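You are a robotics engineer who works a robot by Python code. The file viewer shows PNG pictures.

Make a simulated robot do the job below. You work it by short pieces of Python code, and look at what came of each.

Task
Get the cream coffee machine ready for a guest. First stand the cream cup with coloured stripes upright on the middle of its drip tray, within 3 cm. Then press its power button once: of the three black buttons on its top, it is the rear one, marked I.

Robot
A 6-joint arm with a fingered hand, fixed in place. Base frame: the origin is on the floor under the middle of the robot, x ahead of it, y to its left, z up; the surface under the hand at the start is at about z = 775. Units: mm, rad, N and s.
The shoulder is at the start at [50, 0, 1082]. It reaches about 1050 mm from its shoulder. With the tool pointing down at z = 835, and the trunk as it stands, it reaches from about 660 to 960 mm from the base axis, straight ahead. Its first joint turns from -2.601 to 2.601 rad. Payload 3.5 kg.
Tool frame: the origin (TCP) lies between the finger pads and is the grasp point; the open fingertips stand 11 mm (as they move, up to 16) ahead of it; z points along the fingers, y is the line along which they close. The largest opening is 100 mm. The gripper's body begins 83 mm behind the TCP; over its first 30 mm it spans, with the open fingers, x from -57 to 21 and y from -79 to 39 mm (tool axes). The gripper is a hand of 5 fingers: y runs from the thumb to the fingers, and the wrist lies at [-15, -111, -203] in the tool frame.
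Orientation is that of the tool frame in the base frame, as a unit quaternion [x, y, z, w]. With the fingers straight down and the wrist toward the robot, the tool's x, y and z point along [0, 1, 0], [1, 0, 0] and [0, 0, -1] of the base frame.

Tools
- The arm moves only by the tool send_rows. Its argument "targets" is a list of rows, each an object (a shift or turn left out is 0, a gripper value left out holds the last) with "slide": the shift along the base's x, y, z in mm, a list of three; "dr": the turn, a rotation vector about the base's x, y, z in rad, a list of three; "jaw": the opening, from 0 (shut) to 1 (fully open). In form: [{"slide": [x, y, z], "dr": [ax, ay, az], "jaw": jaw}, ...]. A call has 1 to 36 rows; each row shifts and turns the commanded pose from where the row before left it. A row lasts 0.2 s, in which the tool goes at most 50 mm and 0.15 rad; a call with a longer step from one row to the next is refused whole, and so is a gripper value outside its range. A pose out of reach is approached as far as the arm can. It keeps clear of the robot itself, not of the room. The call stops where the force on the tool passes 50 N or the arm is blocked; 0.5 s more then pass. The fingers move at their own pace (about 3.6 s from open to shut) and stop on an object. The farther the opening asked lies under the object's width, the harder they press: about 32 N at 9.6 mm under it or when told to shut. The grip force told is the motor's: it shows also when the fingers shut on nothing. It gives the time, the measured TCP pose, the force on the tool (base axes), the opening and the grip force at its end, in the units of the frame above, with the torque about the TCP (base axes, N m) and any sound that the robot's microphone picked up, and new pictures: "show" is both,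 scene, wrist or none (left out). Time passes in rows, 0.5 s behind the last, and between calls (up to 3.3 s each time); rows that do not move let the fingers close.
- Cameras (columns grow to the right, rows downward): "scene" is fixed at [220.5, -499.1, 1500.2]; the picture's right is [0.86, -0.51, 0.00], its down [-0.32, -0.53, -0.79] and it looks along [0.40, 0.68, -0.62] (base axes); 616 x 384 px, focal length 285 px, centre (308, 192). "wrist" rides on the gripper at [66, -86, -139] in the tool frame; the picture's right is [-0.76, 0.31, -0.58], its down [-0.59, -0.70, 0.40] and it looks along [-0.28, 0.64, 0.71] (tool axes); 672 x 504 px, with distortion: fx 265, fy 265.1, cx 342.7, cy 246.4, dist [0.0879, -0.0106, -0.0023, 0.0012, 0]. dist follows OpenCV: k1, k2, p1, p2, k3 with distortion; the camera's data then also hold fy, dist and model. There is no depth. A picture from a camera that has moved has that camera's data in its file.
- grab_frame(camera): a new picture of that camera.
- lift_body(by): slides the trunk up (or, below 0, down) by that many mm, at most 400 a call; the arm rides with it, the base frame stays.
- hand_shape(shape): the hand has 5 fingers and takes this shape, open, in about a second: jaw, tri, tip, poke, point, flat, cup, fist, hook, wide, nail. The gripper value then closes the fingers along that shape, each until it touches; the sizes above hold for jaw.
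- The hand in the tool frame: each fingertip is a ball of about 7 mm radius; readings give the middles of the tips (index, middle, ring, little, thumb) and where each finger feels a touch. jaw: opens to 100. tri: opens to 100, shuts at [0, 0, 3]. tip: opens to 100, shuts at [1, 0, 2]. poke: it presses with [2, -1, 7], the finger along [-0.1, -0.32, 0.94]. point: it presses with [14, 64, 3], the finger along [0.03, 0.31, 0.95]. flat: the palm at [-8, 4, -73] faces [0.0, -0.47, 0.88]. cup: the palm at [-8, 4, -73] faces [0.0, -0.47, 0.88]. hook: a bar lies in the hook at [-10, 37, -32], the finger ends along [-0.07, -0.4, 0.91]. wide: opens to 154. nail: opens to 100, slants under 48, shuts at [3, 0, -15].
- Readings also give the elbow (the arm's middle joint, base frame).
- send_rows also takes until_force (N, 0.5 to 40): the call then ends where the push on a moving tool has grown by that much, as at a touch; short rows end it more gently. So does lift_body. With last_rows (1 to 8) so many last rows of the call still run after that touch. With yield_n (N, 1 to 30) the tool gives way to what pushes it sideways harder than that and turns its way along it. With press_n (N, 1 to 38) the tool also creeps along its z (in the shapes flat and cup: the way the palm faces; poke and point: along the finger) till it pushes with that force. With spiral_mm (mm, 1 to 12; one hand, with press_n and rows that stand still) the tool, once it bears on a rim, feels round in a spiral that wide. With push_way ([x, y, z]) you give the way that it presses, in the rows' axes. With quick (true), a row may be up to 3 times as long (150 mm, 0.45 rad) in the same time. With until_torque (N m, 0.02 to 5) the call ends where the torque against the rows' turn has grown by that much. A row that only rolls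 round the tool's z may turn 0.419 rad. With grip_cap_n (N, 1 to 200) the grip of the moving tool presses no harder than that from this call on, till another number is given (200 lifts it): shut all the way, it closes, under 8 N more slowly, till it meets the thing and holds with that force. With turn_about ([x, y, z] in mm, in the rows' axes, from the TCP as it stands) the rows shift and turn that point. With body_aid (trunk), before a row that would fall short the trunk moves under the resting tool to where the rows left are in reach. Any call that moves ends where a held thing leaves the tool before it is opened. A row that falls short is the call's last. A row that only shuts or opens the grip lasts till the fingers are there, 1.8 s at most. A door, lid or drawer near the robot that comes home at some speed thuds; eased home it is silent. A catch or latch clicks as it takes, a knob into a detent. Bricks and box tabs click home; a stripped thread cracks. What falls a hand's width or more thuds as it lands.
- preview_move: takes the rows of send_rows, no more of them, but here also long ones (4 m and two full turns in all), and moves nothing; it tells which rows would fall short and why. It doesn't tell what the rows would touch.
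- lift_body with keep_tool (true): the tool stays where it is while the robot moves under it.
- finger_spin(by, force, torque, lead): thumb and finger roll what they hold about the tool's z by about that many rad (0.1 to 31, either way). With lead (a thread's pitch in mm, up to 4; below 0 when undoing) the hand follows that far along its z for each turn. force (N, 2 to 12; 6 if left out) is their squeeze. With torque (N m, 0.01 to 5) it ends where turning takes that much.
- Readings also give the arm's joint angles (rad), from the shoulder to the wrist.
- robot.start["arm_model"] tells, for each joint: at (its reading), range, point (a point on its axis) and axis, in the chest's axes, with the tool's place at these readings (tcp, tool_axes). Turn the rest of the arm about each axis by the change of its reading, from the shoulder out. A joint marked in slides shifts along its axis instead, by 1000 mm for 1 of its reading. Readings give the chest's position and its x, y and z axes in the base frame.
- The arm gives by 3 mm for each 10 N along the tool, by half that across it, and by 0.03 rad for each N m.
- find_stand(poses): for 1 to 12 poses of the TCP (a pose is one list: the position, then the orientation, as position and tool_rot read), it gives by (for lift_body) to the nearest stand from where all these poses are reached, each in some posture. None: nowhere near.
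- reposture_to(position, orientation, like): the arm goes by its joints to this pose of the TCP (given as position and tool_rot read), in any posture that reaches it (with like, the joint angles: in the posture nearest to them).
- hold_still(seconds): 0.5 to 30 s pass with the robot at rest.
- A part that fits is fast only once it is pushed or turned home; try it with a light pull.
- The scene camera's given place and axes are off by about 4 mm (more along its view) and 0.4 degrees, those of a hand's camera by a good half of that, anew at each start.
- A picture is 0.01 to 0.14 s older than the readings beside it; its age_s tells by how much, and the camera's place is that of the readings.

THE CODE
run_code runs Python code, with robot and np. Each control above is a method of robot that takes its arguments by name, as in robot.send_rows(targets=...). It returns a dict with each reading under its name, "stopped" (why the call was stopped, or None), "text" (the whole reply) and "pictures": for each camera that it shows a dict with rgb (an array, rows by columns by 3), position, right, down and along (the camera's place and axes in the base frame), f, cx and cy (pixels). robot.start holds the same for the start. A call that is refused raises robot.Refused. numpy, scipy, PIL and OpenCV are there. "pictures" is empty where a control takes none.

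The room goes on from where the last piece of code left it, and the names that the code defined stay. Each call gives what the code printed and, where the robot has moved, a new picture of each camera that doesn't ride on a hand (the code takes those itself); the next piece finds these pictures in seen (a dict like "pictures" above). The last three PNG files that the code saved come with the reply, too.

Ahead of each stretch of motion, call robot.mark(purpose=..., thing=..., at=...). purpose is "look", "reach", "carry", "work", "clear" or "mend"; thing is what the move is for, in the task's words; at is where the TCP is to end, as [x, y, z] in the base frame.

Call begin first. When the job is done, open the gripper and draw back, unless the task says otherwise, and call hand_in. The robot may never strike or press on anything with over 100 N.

Request:
begin()

```text
The code runs in /workdir/runs/start0.
time: 0.0
position: [176.0, 554.7, 1162.5]
tool_rot: [0.708, 0.706, 0.001, 0.002]
wrist_force: [0.9, 0.7, 0.7]
moment: [0.02, 0.02, 0.0]
opening: 100.0
grip_force: 0.1
shape: jaw
fingertips: [[7.0, 55.0, 0.4], [-11.9, 57.4, 3.7], [-27.8, 57.5, 0.3], [-42.6, 52.8, -21.4], [0.2, -57.8, 2.9]]
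joint angles: [-1.539, 2.058, 0.0, 0.129, -0.698, -1.936, 1.239]
elbow: [62.9, 450.3, 1320.6]
trunk travel left (down, up): [-577.0, 133.0]
chest position: [-1.7, 2.0, 1081.4]
chest axes: [[1.0, 0.0, 0.0018], [0.0, 1.0, -0.0019], [-0.0018, 0.0019, 1.0]]
at 0 s; pictures: scene
```

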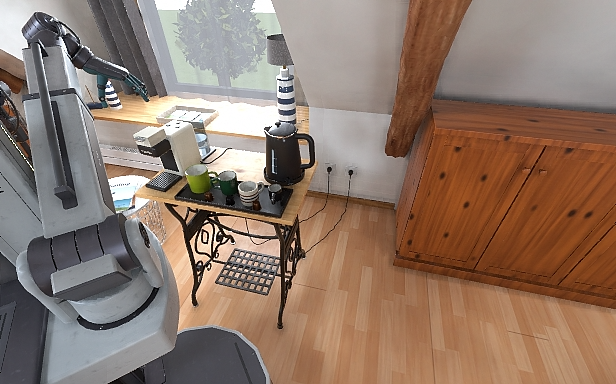

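```python
from PIL import Image
import json
print(robot.start.keys())
print({k:v for k,v in robot.start.items() if k not in ('pictures',)})
s=robot.grab_frame(camera='scene'); w=robot.grab_frame(camera='wrist')
print(s['text']);print(w['text'])
S=s['pictures']['scene']; W=w['pictures']['wrist']
print({k:v for k,v in S.items() if k!='rgb'});print({k:v for k,v in W.items() if k!='rgb'})
Image.fromarray(S['rgb']).crop((120,90,330,240)).resize((1260,900),Image.LANCZOS).save('s.png')
Image.fromarray(W['rgb']).resize((1344,1008),Image.LANCZOS).save('w.png')
```

```text
dict_keys(['stopped', 'text', 'time', 'position', 'tool_rot', 'wrist_force', 'moment', 'opening', 'grip_force', 'shape', 'fingertips', 'joint angles', 'elbow', 'trunk travel left (down, up)', 'chest position', 'chest axes', 'pictures', 'arm_model'])
{'stopped': None, 'text': 'time: 0.0\nposition: [176.0, 554.7, 1162.5]\ntool_rot: [0.708, 0.706, 0.001, 0.002]\nwrist_force: [0.9, 0.7, 0.7]\nmoment: [0.02, 0.02, 0.0]\nopening: 100.0\ngrip_force: 0.1\nshape: jaw\nfingertips: [[7.0, 55.0, 0.4], [-11.9, 57.4, 3.7], [-27.8, 57.5, 0.3], [-42.6, 52.8, -21.4], [0.2, -57.8, 2.9]]\njoint angles: [-1.539, 2.058, 0.0, 0.129, -0.698, -1.936, 1.239]\nelbow: [62.9, 450.3, 1320.6]\ntrunk travel left (down, up): [-577.0, 133.0]\nchest position: [-1.7, 2.0, 1081.4]\nchest axes: [[1.0, 0.0, 0.0018], [0.0, 1.0, -0.0019], [-0.0018, 0.0019, 1.0]]', 'time': 0.0, 'position': [176.0, 554.7, 1162.5], 'tool_rot': [0.708, 0.706, 0.001, 0.002], 'wrist_force': [0.9, 0.7, 0.7], 'moment': [0.02, 0.02, 0.0], 'opening': 100.0, 'grip_force': 0.1, 'shape': 'jaw', 'fingertips': [[7.0, 55.0, 0.4], [-11.9, 57.4, 3.7], [-27.8, 57.5, 0.3], [-42.6, 52.8, -21.4], [0.2, -57.8, 2.9]], 'joint angles': [-1.539, 2.058, 0.0, 0.129, -0.698, -1.936, 1.239], 'elbow':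 [62.9, 450.3, 1320.6], 'trunk travel left (down, up)': [-577.0, 133.0], 'chest position': [-1.7, 2.0, 1081.4], 'chest axes': [[1.0, 0.0, 0.0018], [0.0, 1.0, -0.0019], [-0.0018, 0.0019, 1.0]], 'arm_model': {'at': [-1.53955, 2.05862, 0.0, 0.12863, -0.69883, -1.93609, 1.23988], 'range': [[-2.56563, 2.56563], [0.66323, 2.40855], [0.0, 0.0], [0.0, 0.33161], [-2.86234, 2.86234], [-2.00713, 2.00713], [-3.00197, 3.00197]], 'point': [[51.7, -1.8, -129.8], [51.9, -2.0, 0.2], [62.2, 315.5, 169.5], [66.4, 446.6, 239.4], [66.4, 446.6, 239.4], [69.2, 534.8, 286.4], [108.2, 535.0, 234.4]], 'axis': [[-0.0018, 0.0019, -1.0], [0.9995, -0.0313, -0.0018], [0.0, 0.0, 0.0], [0.0285, 0.8821, 0.4703], [0.0285, 0.8821, 0.4703], [0.7568, -0.3264, 0.5664], [0.5998, 0.0022, -0.8002]], 'slides': [False, False, False, True, False, False, False], 'tcp': [179.9, 550.4, 83.3], 'tool_axes': [[0.0, 1.0, 0.0028], [1.0, 0.0, -0.0025], [-0.0025, 0.0028, -1.0]]}}
taken
taken
{'position': array([ 220.5, -499.1, 1500.2]), 'right': array([ 0.8583, -0.5132,  0.    ]), 'down': array([-0.3158, -0.5282, -0.7882]), 'along': array([ 0.4045,  0.6765, -0.6154]), 'f': 285.3, 'cx': 308.0, 'cy': 192.0, 'age_s': 0.12}
{'position': array([  89.4,  622.5, 1301.1]), 'right': array([ 0.3077, -0.7562,  0.5775]), 'down': array([-0.7039, -0.5892, -0.3966]), 'along': array([ 0.6402, -0.2845, -0.7137]), 'f': 265.0, 'cx': 342.7, 'cy': 246.4, 'fy': 265.1, 'dist': array([ 0.0879, -0.0106, -0.0023,  0.0012,  0.    ]), 'model': 'radial', 'age_s': 0.107}
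at 0 s; pictures: s.png, w.png
```

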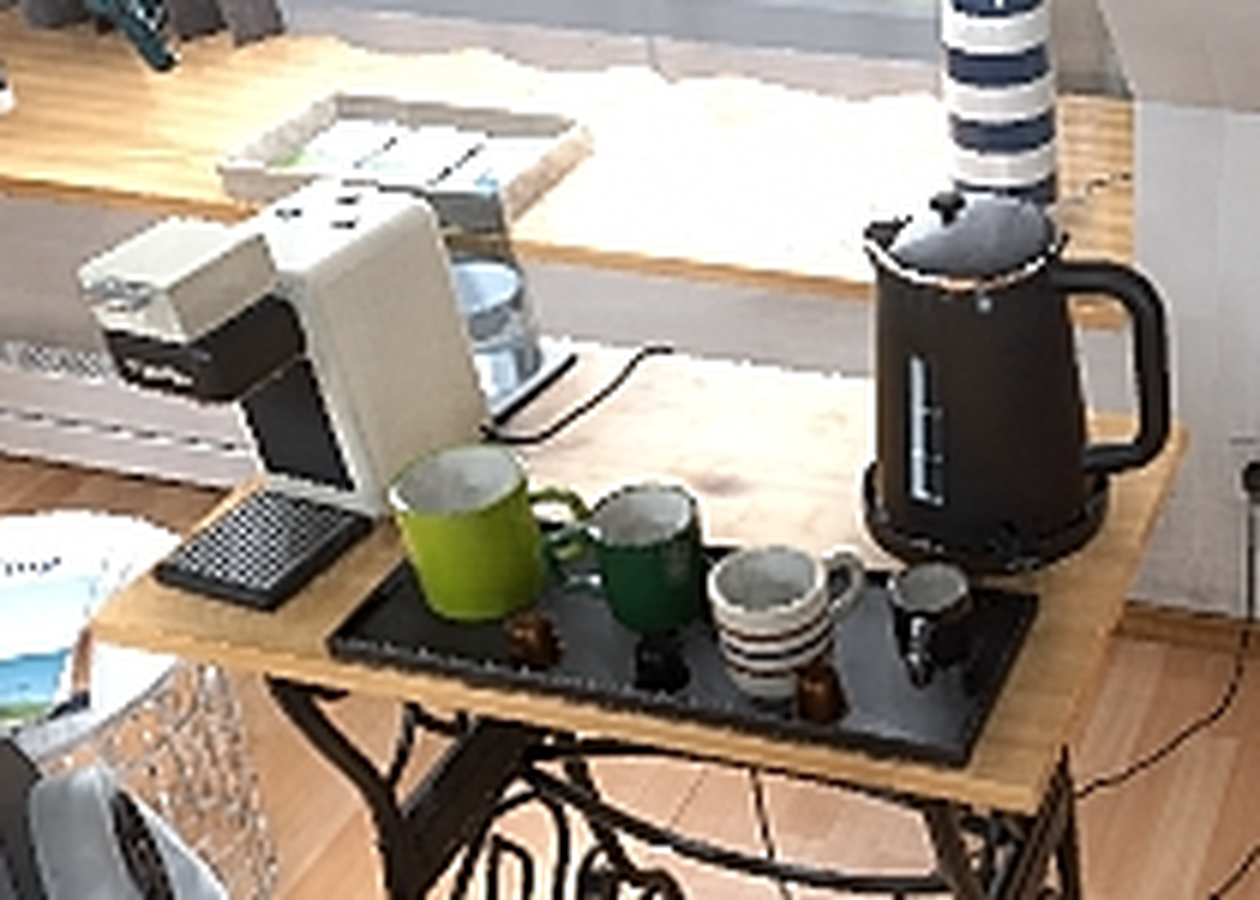

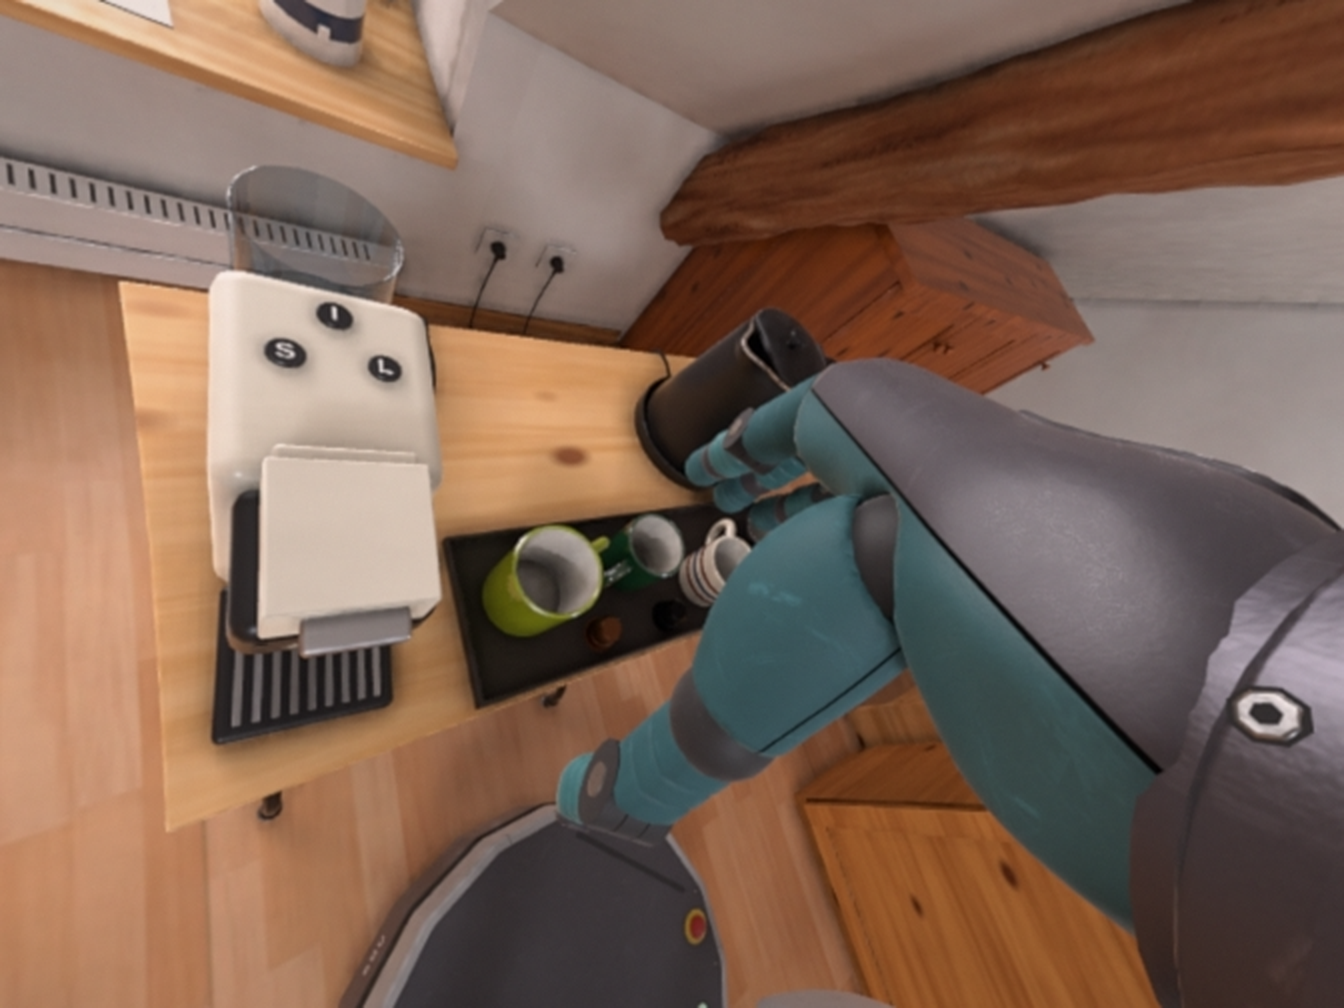

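```python
import cv2
from PIL import ImageDraw
from scipy.spatial.transform import Rotation as R
def ray(P,u,v):
    if 'dist' in P:
        K=np.array([[P['f'],0,P['cx']],[0,P['fy'],P['cy']],[0,0,1]])
        x,y=cv2.undistortPointsIter(np.array([[[u,v]]],float),K,np.array(P['dist']),None,None,(3,100,1e-9))[0,0]
    else:
        x,y=(u-P['cx'])/P['f'],(v-P['cy'])/P['f']
    d=np.array(P['right'])*x+np.array(P['down'])*y+np.array(P['along'])
    return np.array(P['position'],float),d/np.linalg.norm(d)
def onz(P,u,v,z):
    o,d=ray(P,u,v); return o+d*(z-o[2])/d[2]
def proj(P,X):
    X=np.atleast_2d(np.array(X,float))-P['position']
    c=np.stack([X@P['right'],X@P['down'],X@P['along']],1)
    if 'dist' in P:
        K=np.array([[P['f'],0,P['cx']],[0,P['fy'],P['cy']],[0,0,1]])
        return cv2.projectPoints(c,np.zeros(3),np.zeros(3),K,np.array(P['dist']))[0][:,0]
    return np.stack([c[:,0]/c[:,2]*P['f']+P['cx'],c[:,1]/c[:,2]*P['f']+P['cy']],1)
def tri(*obs):
    A=np.zeros((3,3));b=np.zeros(3);rs=[]
    for P,u,v in obs:
        o,d=ray(P,u,v);M=np.eye(3)-np.outer(d,d);A+=M;b+=M@o;rs.append((o,M))
    X=np.linalg.solve(A,b)
    return X.round(1),[round(float(np.linalg.norm(M@(X-o))),1) for o,M in rs]
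def crop(P,box,k,name,pts=None,step=10):
    x0,y0,x1,y1=box
    im=Image.fromarray(P['rgb']).crop(box).resize(((x1-x0)*k,(y1-y0)*k),Image.BICUBIC)
    d=ImageDraw.Draw(im)
    for x in range((x0//step+1)*step,x1,step):
        X=(x-x0+.5)*k; d.line([X,0,X,8],fill='red'); d.text((X+2,8),str(x),fill='red')
    for y in range((y0//step+1)*step,y1,step):
        Y=(y-y0+.5)*k; d.line([0,Y,8,Y],fill='red'); d.text((10,Y-5),str(y),fill='red')
    if pts is not None:
        for u,v in proj(P,pts):
            X=(u-x0+.5)*k;Y=(v-y0+.5)*k; d.ellipse([X-1.5,Y-1.5,X+1.5,Y+1.5],fill='magenta')
    im.save(name)
S0,W0=S,W
crop(S0,(125,110,225,205),12,'a.png')
crop(S0,(205,160,305,230),12,'b.png')
crop(W0,(50,110,400,430),4,'c.png',step=20)
```

```text
at 0 s; pictures: a.png, b.png, c.png
```

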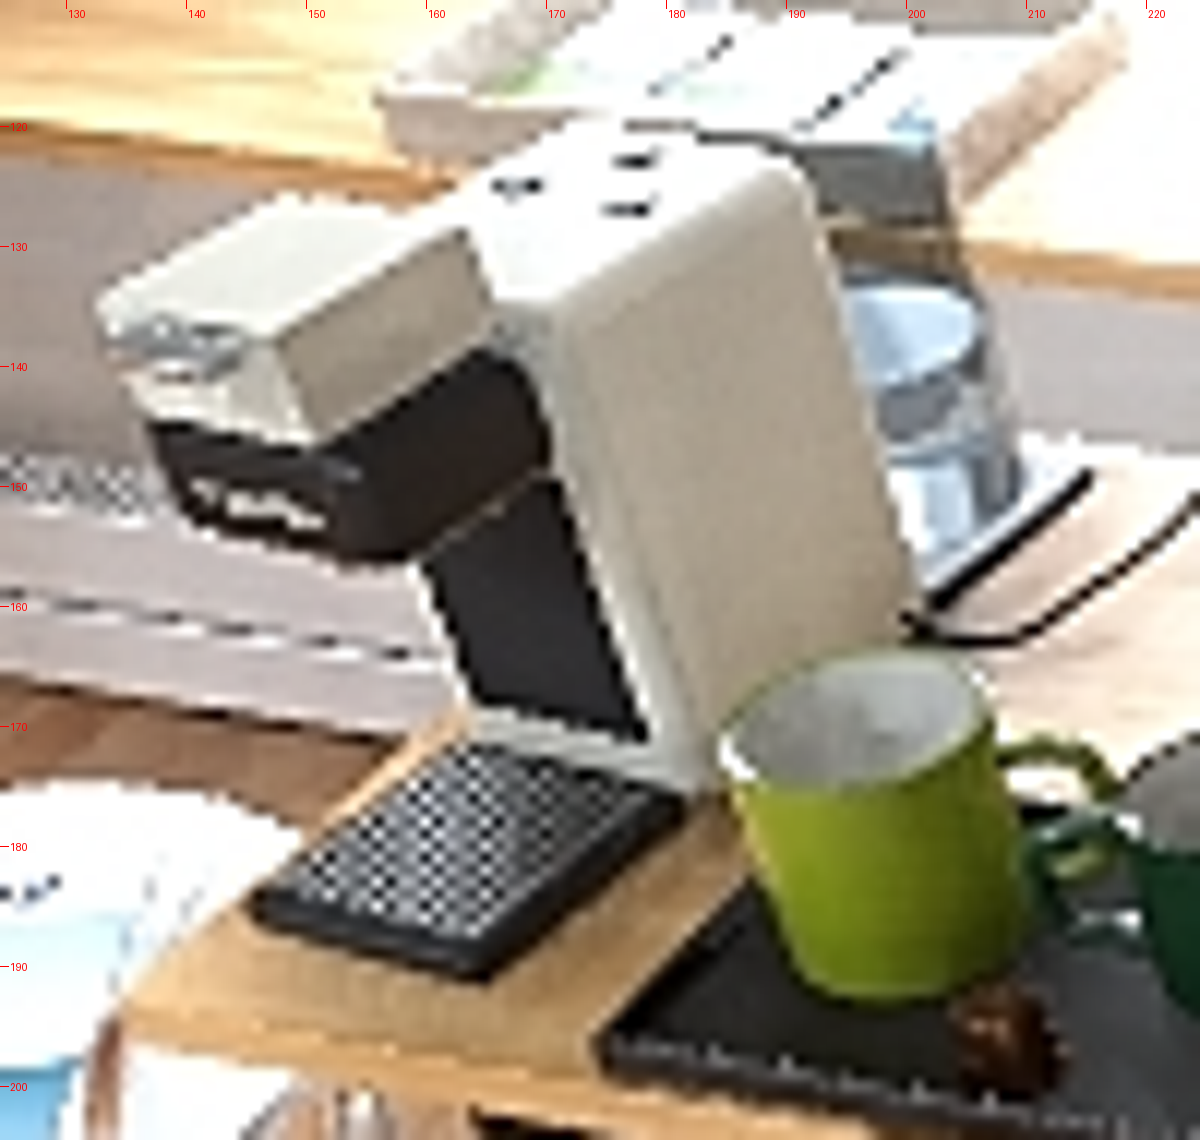

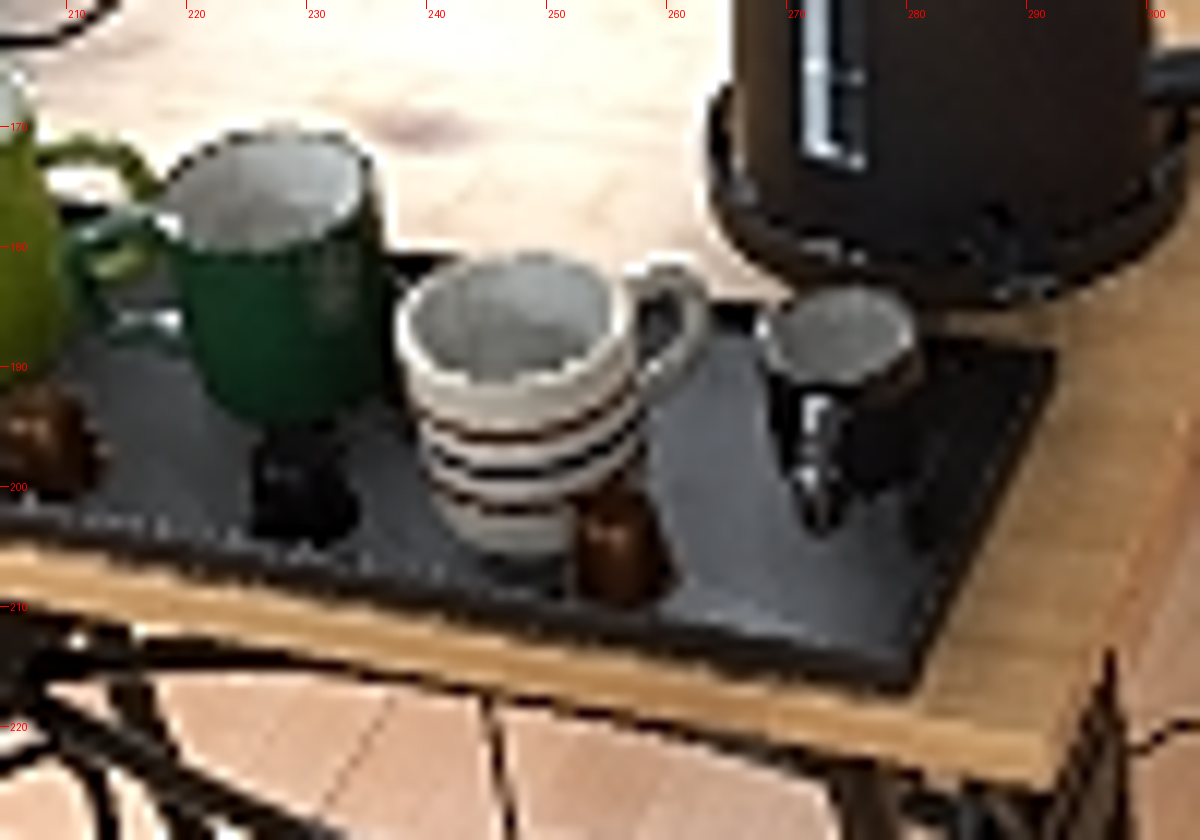

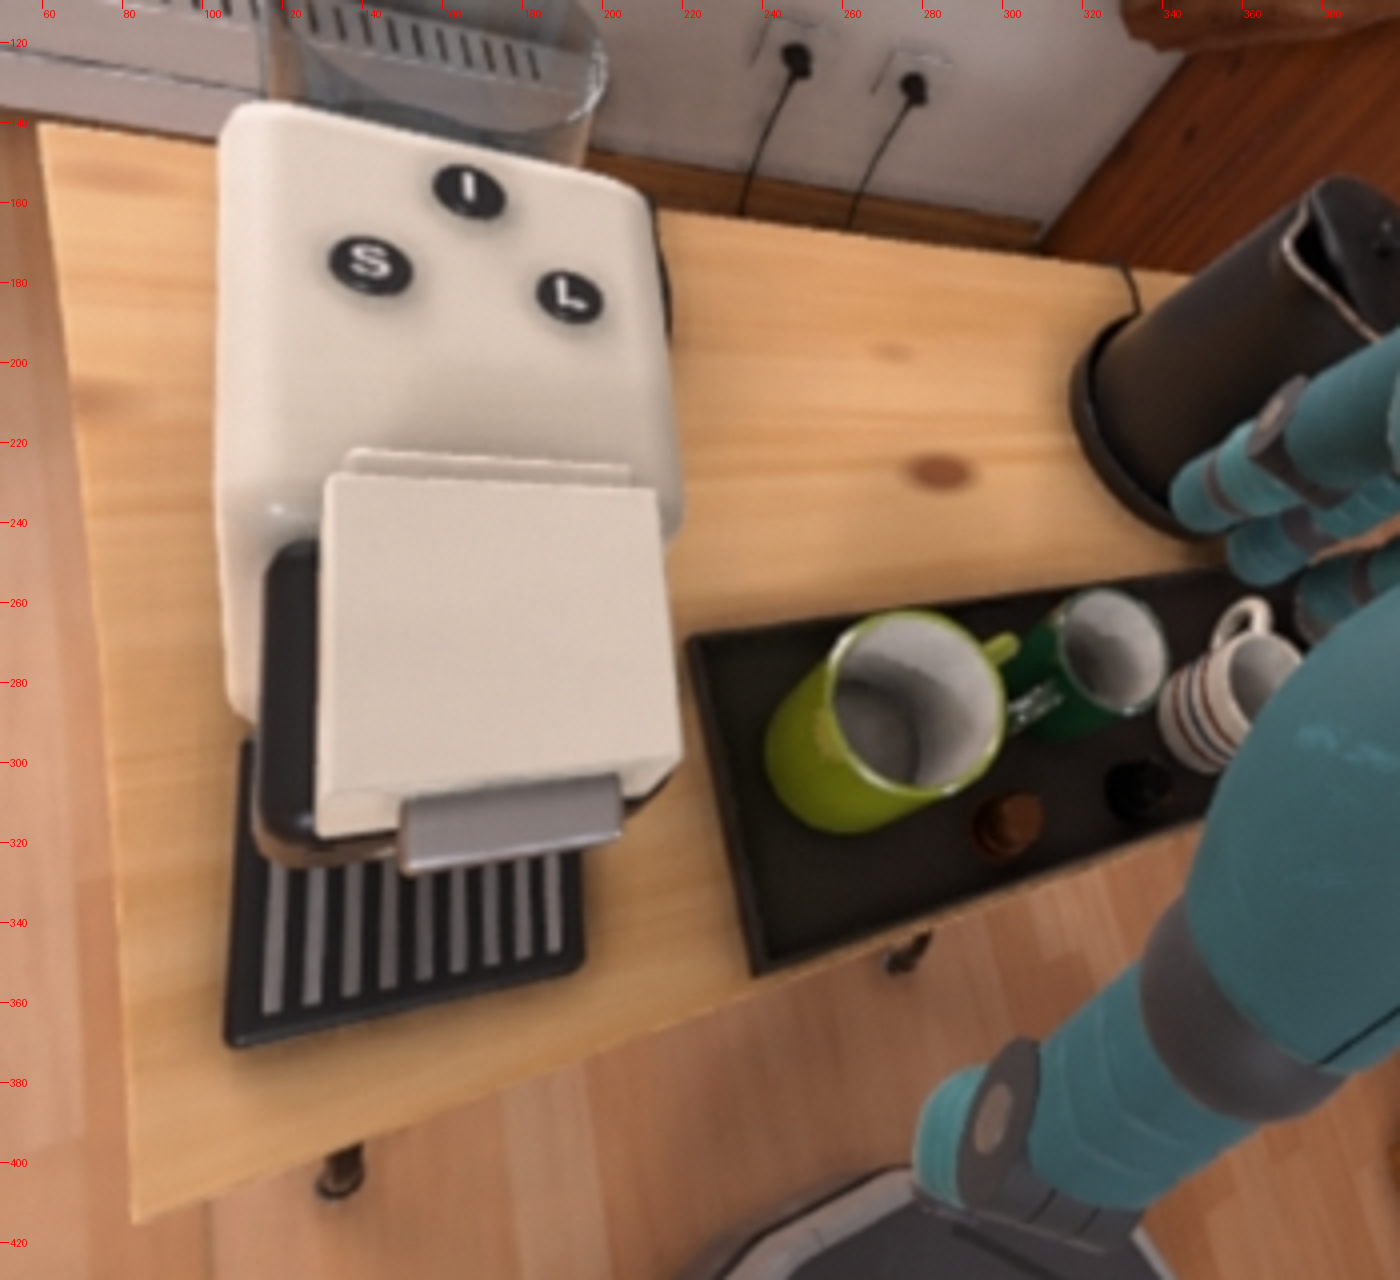

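```python
def a(x,y): return (S0,125+x/12-.5,110+y/12-.5)
def b(x,y): return (S0,205+x/12-.5,160+y/12-.5)
def c(x,y): return (W0,50+x/4-.5,110+y/4-.5)
pairs={'I':(a(637,159),c(469,190)),'S':(a(517,184),c(371,263)),'L':(a(628,207),c(570,295)),
'tableFL':(a(118,1012),c(133,1224)),'dripFL':(a(250,897),c(228,1046)),'dripFR':(a(483,960),c(585,967)),
'trayFL':(a(592,1043),c(756,976)),'lidFR':(a(275,337),c(682,752)),'lidRR':(a(466,226),c(655,490)),'lidFL':(a(97,302),c(330,795)),
'green':(a(858,718),c(916,706)),'dgreen':(b(267,188),c(1113,652)),'knot':(b(420,128),c(938,472)),'caps1':(a(998,1010),c(1018,817)),'handle':(b(680,275),c(1258,603))}
for k,p in pairs.items(): print(k,tri(*p))
for z in (775,):
    for k,p in {'tFL':c(133,1224),'tRL':c(37,123),'tFL s':a(118,1012),'tFR':b(1050,745)}.items(): print(k,onz(*p,z).round(1))
```

```text
I (array([322. , 755. , 983.3]), [7.6, 7.6])
S (array([281.3, 752.1, 985. ]), [7.6, 7.6])
L (array([311.3, 715.8, 983.7]), [7.4, 7.4])
tableFL (array([ 75.8, 641.7, 781.8]), [5.8, 5.8])
dripFL (array([123.1, 655.2, 802. ]), [7.9, 7.9])
dripFR (array([185.1, 578.9, 799.5]), [8.3, 8.3])
trayFL (array([209.1, 518.4, 796.2]), [7.1, 7.1])
lidFR (array([ 195.7,  609.1, 1014.4]), [6.1, 6.1])
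lidRR (array([ 256.5,  656.9, 1013.5]), [8.9, 8.9])
lidFL (array([ 152.1,  659.6, 1016.5]), [5.5, 5.5])
green (array([316.1, 534.3, 874.2]), [9.7, 9.7])
dgreen (array([412.3, 453.6, 859.3]), [9.5, 9.5])
knot (array([497.9, 575.4, 783.4]), [9.9, 9.9])
caps1 (array([325.5, 445.9, 810.5]), [7.3, 7.3])
handle (array([521.1, 368.7, 838.5]), [7.1, 7.1])
tFL [ 69.8 641.4 775. ]
tRL [363.6 936.5 775. ]
tFL s [ 80.3 652.8 775. ]
tFR [557.2 177.6 775. ]
at 0 s; pictures: none, as the robot has not moved
```

```python
st=robot.start
def tipsw(r):
    return R.from_quat(r['tool_rot']).apply(np.array(r['fingertips']))+np.array(r['position'])
T=tipsw(st)
crop(S0,(70,50,170,120),12,'a.png',pts=T)
crop(W0,(260,190,440,430),5,'b.png',pts=T)
for z in (850,860):
    print(z,{k:onz(*p,z).round(0).tolist() for k,p in {'rimL':b(396,325),'rimR':b(634,312),'rimN':b(505,388),'rimF':b(525,252),'hand':b(690,272),'small':b(838,333),'dg':b(267,188)}.items()})
print({k:onz(*p,812).round(0).tolist() for k,p in {'c3':b(610,505),'c2':b(295,455),'c1':b(38,405)}.items()})
print({k:onz(*p,798).round(0).tolist() for k,p in {'FL':a(250,897),'FR':a(483,960),'RR':a(685,795),'RL':a(462,738)}.items()})
crop(W0,(310,240,400,330),12,'c.png')
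```

```text
850 {'rimL': [435.0, 382.0, 850.0], 'rimR': [503.0, 349.0, 850.0], 'rimN': [453.0, 333.0, 850.0], 'rimF': [485.0, 398.0, 850.0], 'hand': [527.0, 360.0, 850.0], 'small': [554.0, 306.0, 850.0], 'dg': [425.0, 477.0, 850.0]}
860 {'rimL': [432.0, 368.0, 860.0], 'rimR': [498.0, 336.0, 860.0], 'rimN': [449.0, 321.0, 860.0], 'rimF': [481.0, 384.0, 860.0], 'hand': [522.0, 347.0, 860.0], 'small': [548.0, 294.0, 860.0], 'dg': [422.0, 462.0, 860.0]}
{'c3': [473.0, 309.0, 812.0], 'c2': [396.0, 384.0, 812.0], 'c1': [333.0, 451.0, 812.0]}
{'FL': [130.0, 664.0, 798.0], 'FR': [193.0, 584.0, 798.0], 'RR': [272.0, 650.0, 798.0], 'RL': [210.0, 731.0, 798.0]}
at 0 s; pictures: a.png, b.png, c.png
```

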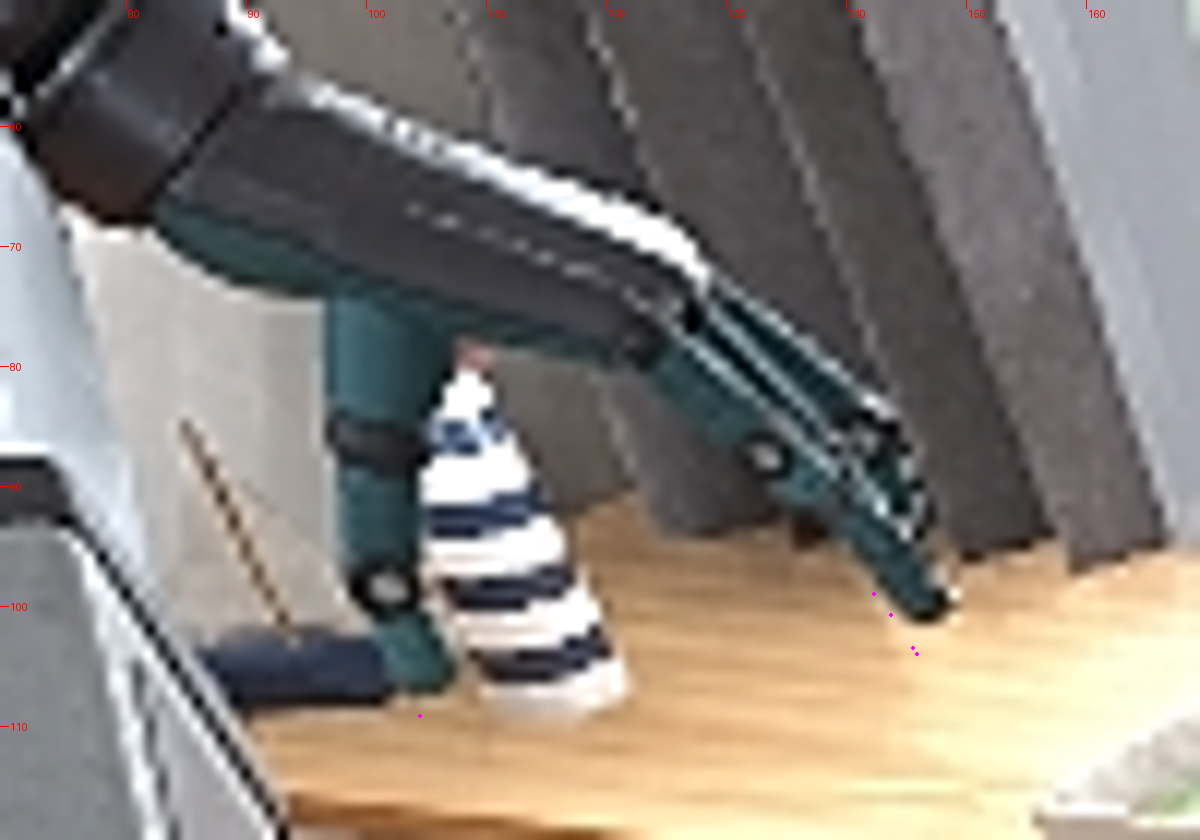

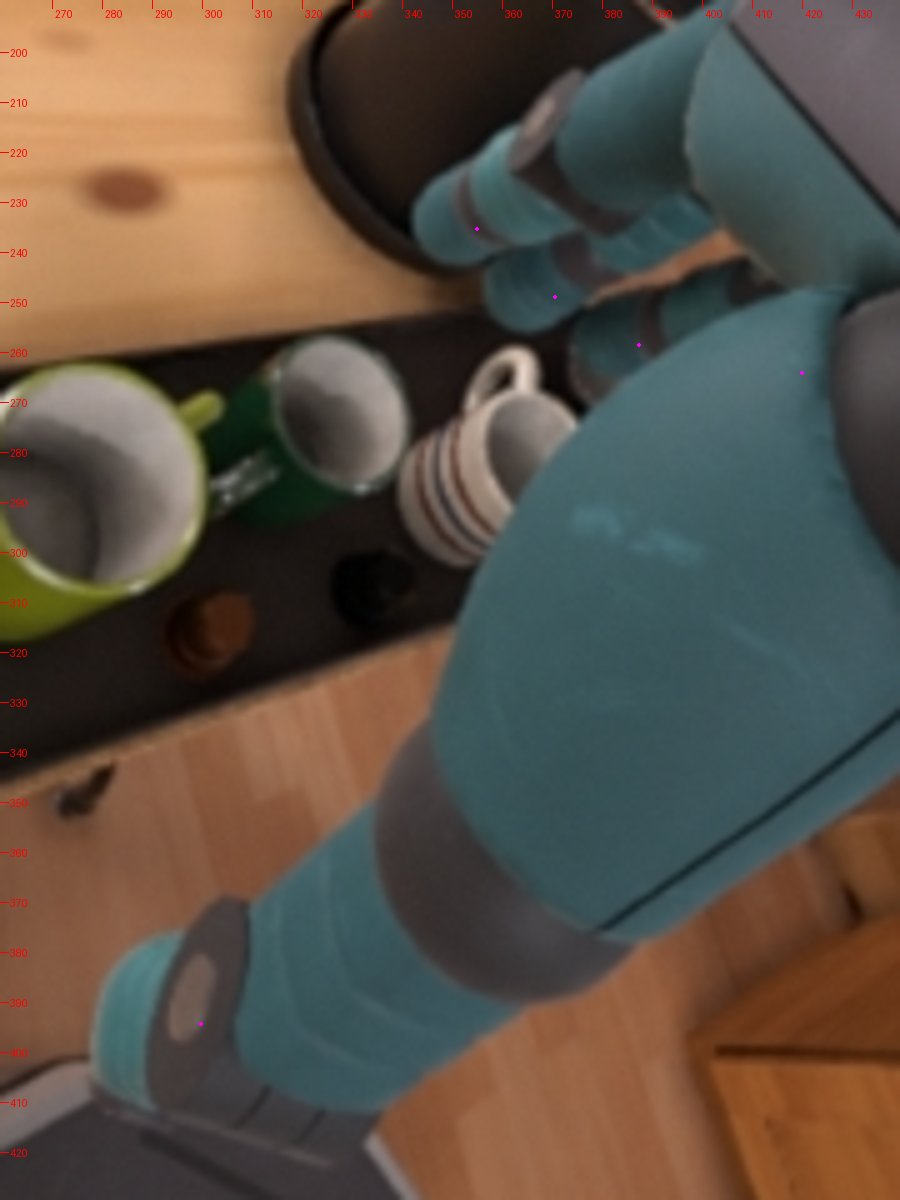

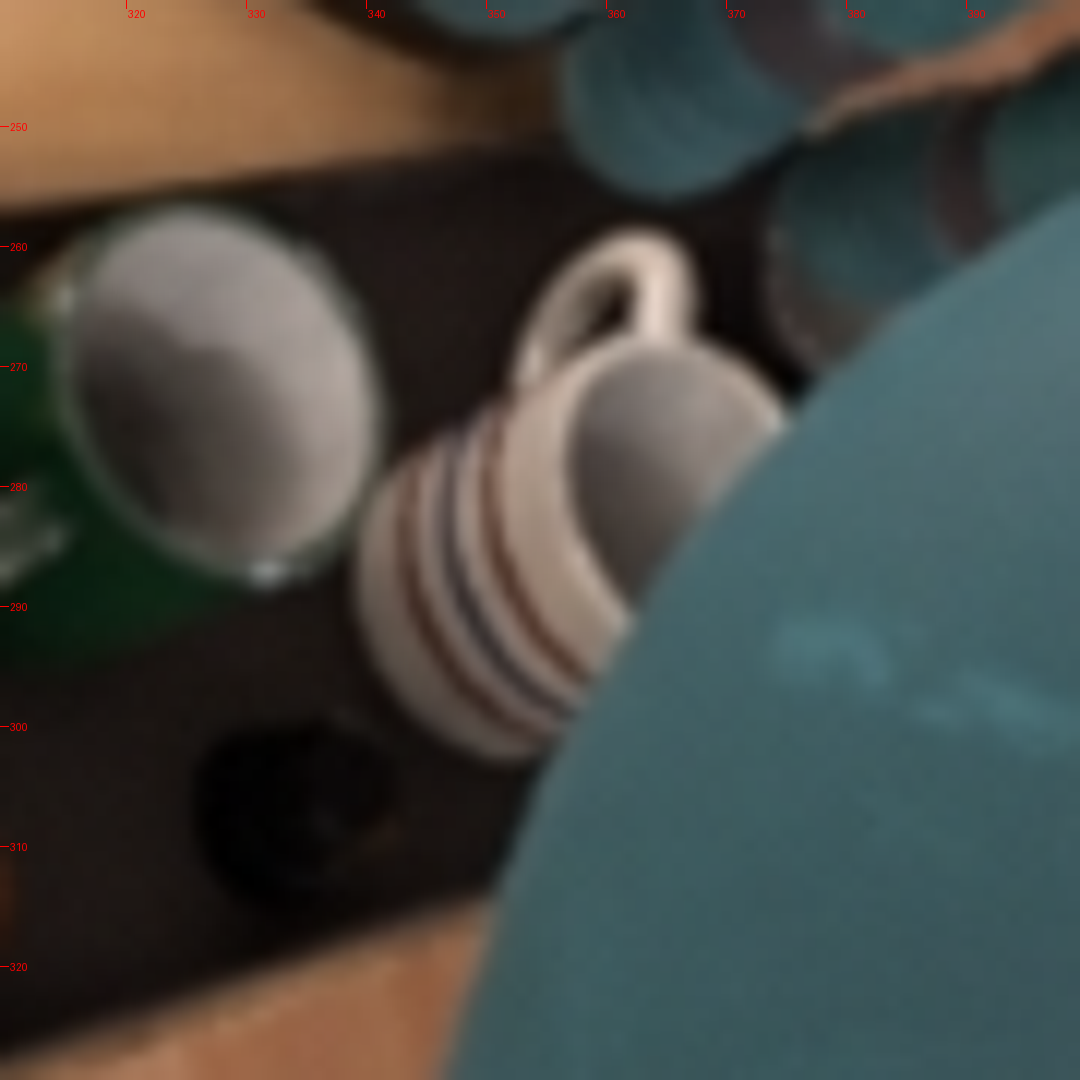

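```python
from scipy.optimize import least_squares
def corr(P,p):
    M=np.stack([P['right'],P['down'],P['along']],1)
    U,_,V=np.linalg.svd(M);M=U@V
    M2=M@R.from_rotvec(p[:3]).as_matrix()
    Q=dict(P);Q['right'],Q['down'],Q['along']=M2.T;Q['position']=P['position']+M@p[3:6]
    return Q
cal=np.zeros(12)
def C(P,p=None):
    p=cal if p is None else p
    return corr(P,p[6:12] if 'dist' in P else p[:6])
known=[((S0,70+425/12-.5,50+668/12-.5),T[4]),((S0,70+928/12-.5,50+600/12-.5),(T[1]+T[2])/2)]
def ba(pairs,known):
    keys=list(pairs)
    X0=np.array([tri(*pairs[k])[0] for k in keys])
    def f(q):
        p=q[:12];X=q[12:].reshape(-1,3);r=[p[:3]/.007,p[3:6]/4,p[6:9]/.004,p[9:12]/2.2]
        cc={}
        for k,x in zip(keys,X):
            for P,u,v in pairs[k]:
                if id(P) not in cc: cc[id(P)]=C(P,p)
                r.append((proj(cc[id(P)],x)[0]-[u,v])/(0.8 if 'dist' in P else .5))
        for (P,u,v),x in known: r.append((proj(C(P,p),x)[0]-[u,v])/1.0)
        return np.concatenate(r)
    o=least_squares(f,np.r_[np.zeros(12),X0.ravel()],x_scale=np.r_[[.005]*3,[3]*3,[.005]*3,[3]*3,np.ones(X0.size)*3],loss='soft_l1')
    return o.x[:12],dict(zip(keys,o.x[12:].reshape(-1,3)))
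cal,PT=ba(pairs,known)
print(cal.round(4))
for k in PT: print(k,PT[k].round(1),tri(*[(C(P),u,v) for P,u,v in pairs[k]])[1])
def Z(p,z): return onz(C(p[0]),p[1],p[2],z).round(1)
def e(x,y): return (W0,310+x/12-.5,240+y/12-.5)
for z in (840,845,850):
    print(z,{k:Z(p,z).round(0).tolist() for k,p in {'rimL':b(396,325),'rimR':b(634,312),'rimN':b(505,388),'rimF':b(525,252),'hand':b(690,272),'small':b(838,333),'w1':e(545,440),'w2':e(650,330),'w3':e(785,410),'w4':e(615,630)}.items()})
print({k:Z(p,802).round(0).tolist() for k,p in {'c3':b(610,505),'c2':b(295,455),'c1':b(38,405)}.items()})
print({k:Z(p,789).round(0).tolist() for k,p in {'FL':a(250,897),'FR':a(483,960),'RR':a(685,795),'RL':a(462,738)}.items()})
```

```text
[-1.2600e-02 -3.9000e-03  1.8000e-03 -6.0970e-01  1.7665e+00 -1.2820e-01
  2.1000e-03  1.0000e-03 -1.0000e-04 -4.8900e-02 -3.4650e-01  9.0210e-01]
I [320.6 755.5 973.8] [0.9, 0.9]
S [279.9 753.2 974.6] [0.5, 0.5]
L [309.9 715.9 974.4] [0.8, 0.8]
tableFL [ 71.3 641.4 767.6] [0.6, 0.6]
dripFL [118.1 655.3 787.7] [1.2, 1.2]
dripFR [181.3 577.1 787. ] [1.2, 1.2]
trayFL [206.2 515.5 785.2] [0.1, 0.1]
lidFR [ 194.   607.7 1004.6] [0.5, 0.5]
lidRR [ 254.1  656.4 1002.9] [1.5, 1.5]
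lidFL [ 150.   660.  1005.2] [0.6, 0.6]
green [313.6 531.9 864.1] [1.8, 1.8]
dgreen [410.3 450.7 850.7] [1.2, 1.2]
knot [495.9 573.5 773.4] [0.3, 0.3]
caps1 [323.3 442.5 801.4] [0.6, 0.6]
handle [518.9 365.6 830.8] [1.6, 1.6]
840 {'rimL': [426.0, 374.0, 840.0], 'rimR': [493.0, 342.0, 840.0], 'rimN': [444.0, 326.0, 840.0], 'rimF': [475.0, 390.0, 840.0], 'hand': [517.0, 352.0, 840.0], 'small': [544.0, 298.0, 840.0], 'w1': [454.0, 380.0, 840.0], 'w2': [494.0, 365.0, 840.0], 'w3': [500.0, 328.0, 840.0], 'w4': [427.0, 351.0, 840.0]}
845 {'rimL': [424.0, 368.0, 845.0], 'rimR': [491.0, 335.0, 845.0], 'rimN': [442.0, 320.0, 845.0], 'rimF': [473.0, 383.0, 845.0], 'hand': [514.0, 346.0, 845.0], 'small': [541.0, 292.0, 845.0], 'w1': [450.0, 382.0, 845.0], 'w2': [490.0, 368.0, 845.0], 'w3': [495.0, 332.0, 845.0], 'w4': [424.0, 354.0, 845.0]}
850 {'rimL': [423.0, 361.0, 850.0], 'rimR': [489.0, 329.0, 850.0], 'rimN': [440.0, 314.0, 850.0], 'rimF': [471.0, 376.0, 850.0], 'hand': [512.0, 339.0, 850.0], 'small': [539.0, 286.0, 850.0], 'w1': [446.0, 385.0, 850.0], 'w2': [485.0, 371.0, 850.0], 'w3': [491.0, 335.0, 850.0], 'w4': [420.0, 357.0, 850.0]}
{'c3': [463.0, 302.0, 802.0], 'c2': [387.0, 376.0, 802.0], 'c1': [323.0, 444.0, 802.0]}
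{'FL': [120.0, 654.0, 789.0], 'FR': [183.0, 575.0, 789.0], 'RR': [262.0, 639.0, 789.0], 'RL': [200.0, 719.0, 789.0]}
at 0 s; pictures: none, as the robot has not moved
```

```python
O=np.array([191,647,0.]); ang=np.radians(39); Dv=np.array([np.cos(ang),np.sin(ang),0]); Rv=np.array([np.sin(ang),-np.cos(ang),0]); Uv=np.array([0,0,1.])
def M(f,l,z): return O+f*Dv+l*Rv+z*Uv
def Mi(X): X=np.array(X)-O; return np.array([X@Dv,X@Rv,X[2]]).round(1)
for k in PT: print(k,Mi(PT[k]))
def onl(p,l):
    o,d=ray(C(p[0]),p[1],p[2]); t=(l-(o-O)@Rv)/(d@Rv); return Mi(o+t*d)
def onf(p,f):
    o,d=ray(C(p[0]),p[1],p[2]); t=(f-(o-O)@Dv)/(d@Dv); return Mi(o+t*d)
for l in (36,40,44):
    print(l,'head rear bot',onl(a(552,468),l),'head bot side',onl(a(415,550),l),'head top side',onl(a(515,368),l))
print('lid bottom front',onl(a(315,445),33))
print('head top outline',[Mi(Z(p,968)) for p in (c(262,600),c(255,800),c(330,848),c(395,840),c(650,795),c(330,866))])
print('front bottom',[onf(a(x,y),f) for x,y in ((200,527),(345,563)) for f in (-26,-32)])
print('lever',[Mi(Z(p,1000)) for p in (c(408,875),c(622,835))])
print('panel',onf(a(650,743),51),onf(a(472,705),51),onf(a(557,478),51))
print('hidden limit at centre',[onl(a(x,y),0) for x,y in ((250,540),(300,552),(350,566),(400,560))])
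def ori(phi,th,roll=0):
    phi,th=np.radians([phi,th])
    f=np.array([np.cos(phi),np.sin(phi),0]);z=f*np.cos(th)-Uv*np.sin(th);x=f*np.sin(th)+Uv*np.cos(th);y=np.cross(z,x)
    return R.from_rotvec(-f*np.radians(roll))*R.from_matrix(np.stack([x,y,z],1))
def pose(p,o): return [float(v) for v in list(p)+list(o.as_quat())]
for p,o in (([460,354,832],ori(58,45)),([400,260,950],ori(58,45)),([191,647,845],ori(37,45)),([110,580,850],ori(37,45))):
    wv=np.array(p)+o.apply([-15,-111,-203]); d=wv-[50,0,1082]
    print(wv.round(),np.linalg.norm(d).round(),np.degrees(np.arccos(d@o.apply([0,.6,.8])/np.linalg.norm(d))).round(),robot.find_stand(poses=[pose(p,o)])['text'])
```

```text
I [169.   -2.8 973.8]
S [135.9 -26.6 974.6]
L [135.8  21.3 974.4]
tableFL [-96.5 -71.  767.6]
dripFL [-51.4 -52.3 787.7]
dripFR [-51.5  48.2 787. ]
trayFL [-70.9 111.7 785.2]
lidFR [ -22.4   32.4 1004.6]
lidRR [  55.    32.5 1002.9]
lidFL [ -23.7  -35.9 1005.2]
green [ 22.9 166.6 864.1]
dgreen [ 46.9 290.5 850.7]
knot [190.7 249.  773.4]
caps1 [-25.9 242.2 801.4]
handle [ 77.8 425.  830.8]
36 head rear bot [ 55.1  36.  917. ] head bot side [ -6.8  36.  920.4] head top side [ 54.3  36.  955.1]
40 head rear bot [ 51.7  40.  919.7] head bot side [ -9.9  40.  923.1] head top side [ 50.9  40.  957.6]
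44 head rear bot [ 48.2  44.  922.4] head bot side [-13.1  44.  925.7] head top side [ 47.4  44.  960.1]
lid bottom front [-24.6  33.  968. ]
head top outline [array([ 35.9, -47.9, 968. ]), array([-14. , -47.7, 968. ]), array([-27.5, -34.6, 968. ]), array([-27.6, -22.8, 968. ]), array([-24.7,  32.9, 968. ]), array([-31.6, -34.5, 968. ])]
front bottom [array([-26. , -31.3, 926.1]), array([-32. , -23. , 931.2]), array([-26. ,  27.4, 924.9]), array([-32. ,  35.2, 930. ])]
lever [array([ -42. ,  -22.6, 1000. ]), array([ -40.3,   18.7, 1000. ])]
panel [ 51.   41.8 808.8] [ 51.  -38.  806.8] [ 51.   41.5 916.5]
hidden limit at centre [array([-34.1,  -0. , 932.3]), array([-19. ,  -0. , 919.2]), array([ -3.7,  -0. , 905.1]), array([ 14.9,  -0. , 896.6])]
[284. 282. 965.] 385.0 38.0 by: -500.0
[ 224.  188. 1083.] 256.0 48.0 by: None
[  1. 643. 978.] 653.0 96.0 by: 0.0
[-80. 576. 983.] 599.0 102.0 by: None
at 0 s; pictures: scene
```

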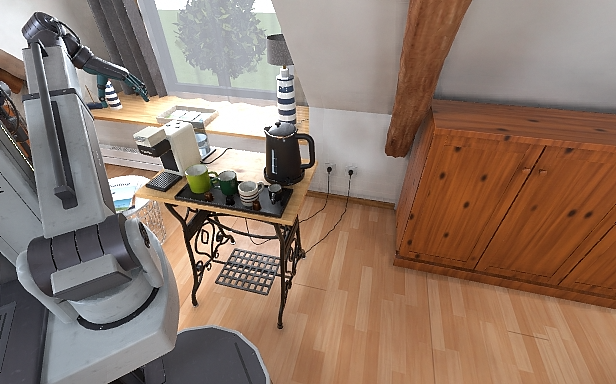

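```python
R0=R.from_quat(st['tool_rot']);p0=np.array(st['position'])
def h(x,y,tx):
    o,d=ray(C(S0),70+x/12-.5,50+y/12-.5);o=R0.inv().apply(o-p0);d=R0.inv().apply(d)
    return (o+d*(tx-o[0])/d[0]).round().tolist()
print('palm low',[h(x,y,-45) for x,y in ((160,225),(240,280),(325,297),(470,335),(640,370))])
print('palm low15',[h(x,y,10) for x,y in ((160,225),(240,280),(325,297),(470,335),(640,370))])
print('fing low',[h(x,y,10) for x,y in ((690,440),(780,505),(830,535))])
print('top',[h(x,y,-45) for x,y in ((270,80),(400,115),(660,220),(715,280),(890,405),(925,480))])
print('thumb',[h(x,y,0) for x,y in ((325,300),(330,450),(350,595),(390,690),(460,335),(425,420),(420,590),(455,660))])
print('wrist',[h(x,y,-15) for x,y in ((20,150),(60,215),(140,228),(225,10))])
am=st['arm_model'];AX=np.array(am['axis']);PN=np.array(am['point']);Q0=np.array(am['at']);RG=np.array(am['range'])
CH=np.array(st['chest axes']).T;CP=np.array(st['chest position'])
def fk(q,lift=0):
    p=np.array(am['tcp']);Rm=np.array(am['tool_axes']).T
    for i in range(6,-1,-1):
        if i==2: continue
        if am['slides'][i]: p=p+AX[i]*1000*(q[i]-Q0[i])
        else:
            r=R.from_rotvec(AX[i]*(q[i]-Q0[i])).as_matrix();p=PN[i]+r@(p-PN[i]);Rm=r@Rm
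    return CH@p+CP+[0,0,lift],R.from_matrix(CH@Rm)
def ik(p,o,q0,lift=0):
    idx=[0,1,3,4,5,6]
    def f(v):
        q=np.zeros(7);q[idx]=v;a_,b_=fk(q,lift);return np.r_[(a_-p)/300,(b_*o.inv()).as_rotvec()]
    s_=least_squares(f,np.array(q0)[idx]);q=np.zeros(7);q[idx]=s_.x;return q
for name,p,phis in (('cup',[460,354,832],(-30,-20,-10,0,10)),('cupup',[460,354,930],(-30,-20,-10,0,10)),('tray',[191,647,845],(37,55,65,75,85)),('pre',[110,580,850],(37,55,65,75,85))):
    for phi in phis:
        o=ori(phi,45);print(name,phi,ik(np.array(p),o,Q0).round(2),robot.find_stand(poses=[pose(p,o)])['text'])
```

```text
palm low [[-45.0, -65.0, -118.0], [-45.0, -55.0, -104.0], [-45.0, -41.0, -98.0], [-45.0, -16.0, -86.0], [-45.0, 15.0, -72.0]]
palm low15 [[10.0, -71.0, -106.0], [10.0, -61.0, -92.0], [10.0, -45.0, -85.0], [10.0, -19.0, -72.0], [10.0, 13.0, -58.0]]
fing low [[10.0, 18.0, -39.0], [10.0, 33.0, -20.0], [10.0, 41.0, -10.0]]
top [[-45.0, -33.0, -144.0], [-45.0, -11.0, -134.0], [-45.0, 32.0, -105.0], [-45.0, 38.0, -90.0], [-45.0, 65.0, -55.0], [-45.0, 67.0, -36.0]]
thumb [[0.0, -45.0, -87.0], [0.0, -58.0, -53.0], [0.0, -67.0, -19.0], [0.0, -68.0, 6.0], [0.0, -21.0, -75.0], [0.0, -36.0, -57.0], [0.0, -53.0, -17.0], [0.0, -52.0, 1.0]]
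wrist [[-15.0, -87.0, -130.0], [-15.0, -86.0, -116.0], [-15.0, -72.0, -111.0], [-15.0, -38.0, -153.0]]
cup -30 [-1.01  1.39  0.    0.15 -0.73 -2.06  3.26] by: 100.0
cup -20 [-1.04  1.38  0.    0.13 -0.8  -1.95  3.15] by: 0.0
cup -10 [-1.06  1.37  0.    0.1  -0.86 -1.83  3.05] by: 0.0
cup 0 [-1.07  1.35  0.    0.06 -0.91 -1.7   2.96] by: 0.0
cup 10 [-1.07  1.34  0.    0.03 -0.96 -1.56  2.87] by: 0.0
cupup -30 [-1.01  1.54  0.    0.14 -0.79 -2.17  3.13] by: None
cupup -20 [-1.04  1.54  0.    0.11 -0.85 -2.06  3.02] by: 100.0
cupup -10 [-1.06  1.54  0.    0.08 -0.9  -1.94  2.91] by: 0.0
cupup 0 [-1.07  1.54  0.    0.05 -0.94 -1.81  2.81] by: 0.0
cupup 10 [-1.07  1.53  0.    0.02 -0.96 -1.67  2.71] by: 0.0
tray 37 [-1.65  1.41  0.    0.17 -0.94 -1.68  2.87] by: 0.0
tray 55 [-1.64  1.4   0.    0.11 -0.99 -1.41  2.7 ] by: 0.0
tray 65 [-1.62  1.39  0.    0.08 -1.   -1.24  2.6 ] by: 0.0
tray 75 [-1.58  1.38  0.    0.06 -0.99 -1.07  2.49] by: 0.0
tray 85 [-1.54  1.37  0.    0.03 -0.96 -0.88  2.35] by: 0.0
pre 37 [-1.79  1.41  0.    0.12 -0.9  -1.79  2.97] by: None
pre 55 [-1.8   1.39  0.    0.06 -0.97 -1.54  2.8 ] by: None
pre 65 [-1.79  1.38  0.    0.03 -0.99 -1.38  2.71] by: None
pre 75 [-1.76  1.36  0.   -0.   -1.   -1.2   2.61] by: None
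pre 85 [-1.72  1.35  0.   -0.03 -1.   -1.02  2.49] by: None
at 0 s; pictures: scene
```

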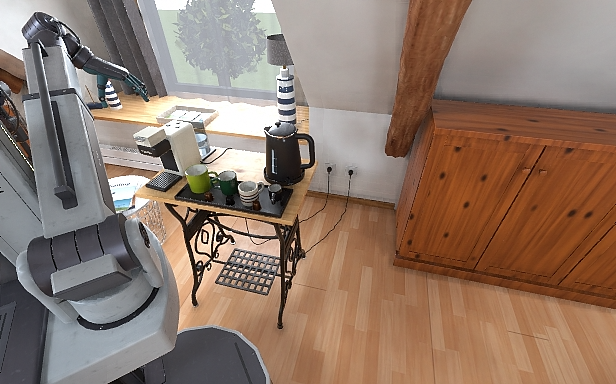

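```python
def rowsto(way,p=None,o=None):
    p=np.array(cur_p if p is None else p,float);o=cur_o if o is None else o;rows=[]
    for wp in way:
        r={'slide':(np.array(wp[0])-p).tolist(),'dr':(wp[1]*o.inv()).as_rotvec().tolist()}
        if len(wp)>2 and wp[2] is not None: r['jaw']=float(wp[2])
        rows.append(r);p=np.array(wp[0],float);o=wp[1]
    return rows
cur_p,cur_o=p0.copy(),R0
print(robot.preview_move(targets=rowsto([([300,450,1000],ori(30,45)),([110,580,850],ori(65,45))]))['text'])
for p in ([130,580,850],[150,580,850],[170,580,850],[170,540,850],[140,620,850],[200,540,850]):
    print(p,[robot.find_stand(poses=[pose(p,ori(ph,45))])['text'] for ph in (40,60,75)])
```

```text
would fall short: row 1, 2 (row 1: joint 3 at its end (1 is at the shoulder); short by 35.0 mm and 0.192 rad; no clear posture reaches the last pose from here; it does with the tool turned by [-0.227, 0.384, 0.262] rad about the base axes; with body_aid the robot looks for a place from which the rows are in reach)
fingertips at the last pose, as now bent (base frame): [[163.0, 560.0, 856.0], [161.0, 551.0, 841.0], [155.0, 537.0, 831.0], [140.0, 516.0, 836.0], [59.0, 605.0, 849.0]]
[130, 580, 850] ['by: None', 'by: None', 'by: None']
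[150, 580, 850] ['by: None', 'by: None', 'by: 100.0']
[170, 580, 850] ['by: None', 'by: None', 'by: 100.0']
[170, 540, 850] ['by: None', 'by: None', 'by: -400.0']
[140, 620, 850] ['by: None', 'by: None', 'by: None']
[200, 540, 850] ['by: 0.0', 'by: 100.0', 'by: -400.0']
at 0 s; pictures: scene
```

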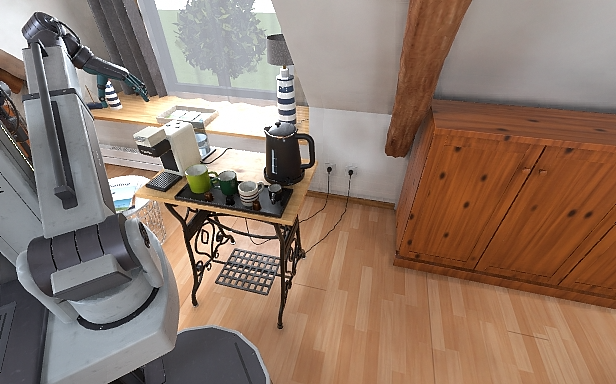

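```python
for q1 in (-1.55,-1.62,-1.66,-1.70,-1.75,-1.85):
    out=[]
    for q2,q3 in ((1.39,.08),(1.2,.08),(1.39,.2),(1.6,.08)):
        p,o=fk(np.array([q1,q2,0,q3,-1,-1.24,2.6]));out.append(robot.find_stand(poses=[pose(p,o)])['text'])
    print(q1,out)
p,o=fk(np.array([-1.75,1.39,0,.1,-1,-1.24,2.6]))
pa,oa=fk(np.array([-1.4,1.5,0,.1,-1,-1.24,2.6]))
print(robot.preview_move(targets=rowsto([(pa,oa),(p,o)]))['text'])
crop(S0,(0,0,300,384),3,'a.png',step=50)
```

```text
-1.55 ['by: 0.0', 'by: 0.0', 'by: -100.0', 'by: 0.0']
-1.62 ['by: 0.0', 'by: 0.0', 'by: -100.0', 'by: 0.0']
-1.66 ['by: 0.0', 'by: 0.0', 'by: -100.0', 'by: 0.0']
-1.7 ['by: None', 'by: None', 'by: None', 'by: None']
-1.75 ['by: None', 'by: None', 'by: None', 'by: None']
-1.85 ['by: None', 'by: None', 'by: None', 'by: None']
would fall short: row 2 (row 2: the arm would meet the robot's body; short by 54.0 mm and 0.07 rad; no clear posture reaches the last pose from here; it does with the tool turned by [0.052, 0.175, 0.192] rad about the base axes; with body_aid the robot looks for a place from which the rows are in reach)
fingertips at the last pose, as now bent (base frame): [[155.0, 664.0, 851.0], [155.0, 654.0, 836.0], [150.0, 640.0, 827.0], [139.0, 617.0, 831.0], [46.0, 694.0, 845.0]]
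at 0 s; pictures: scene, a.png
```

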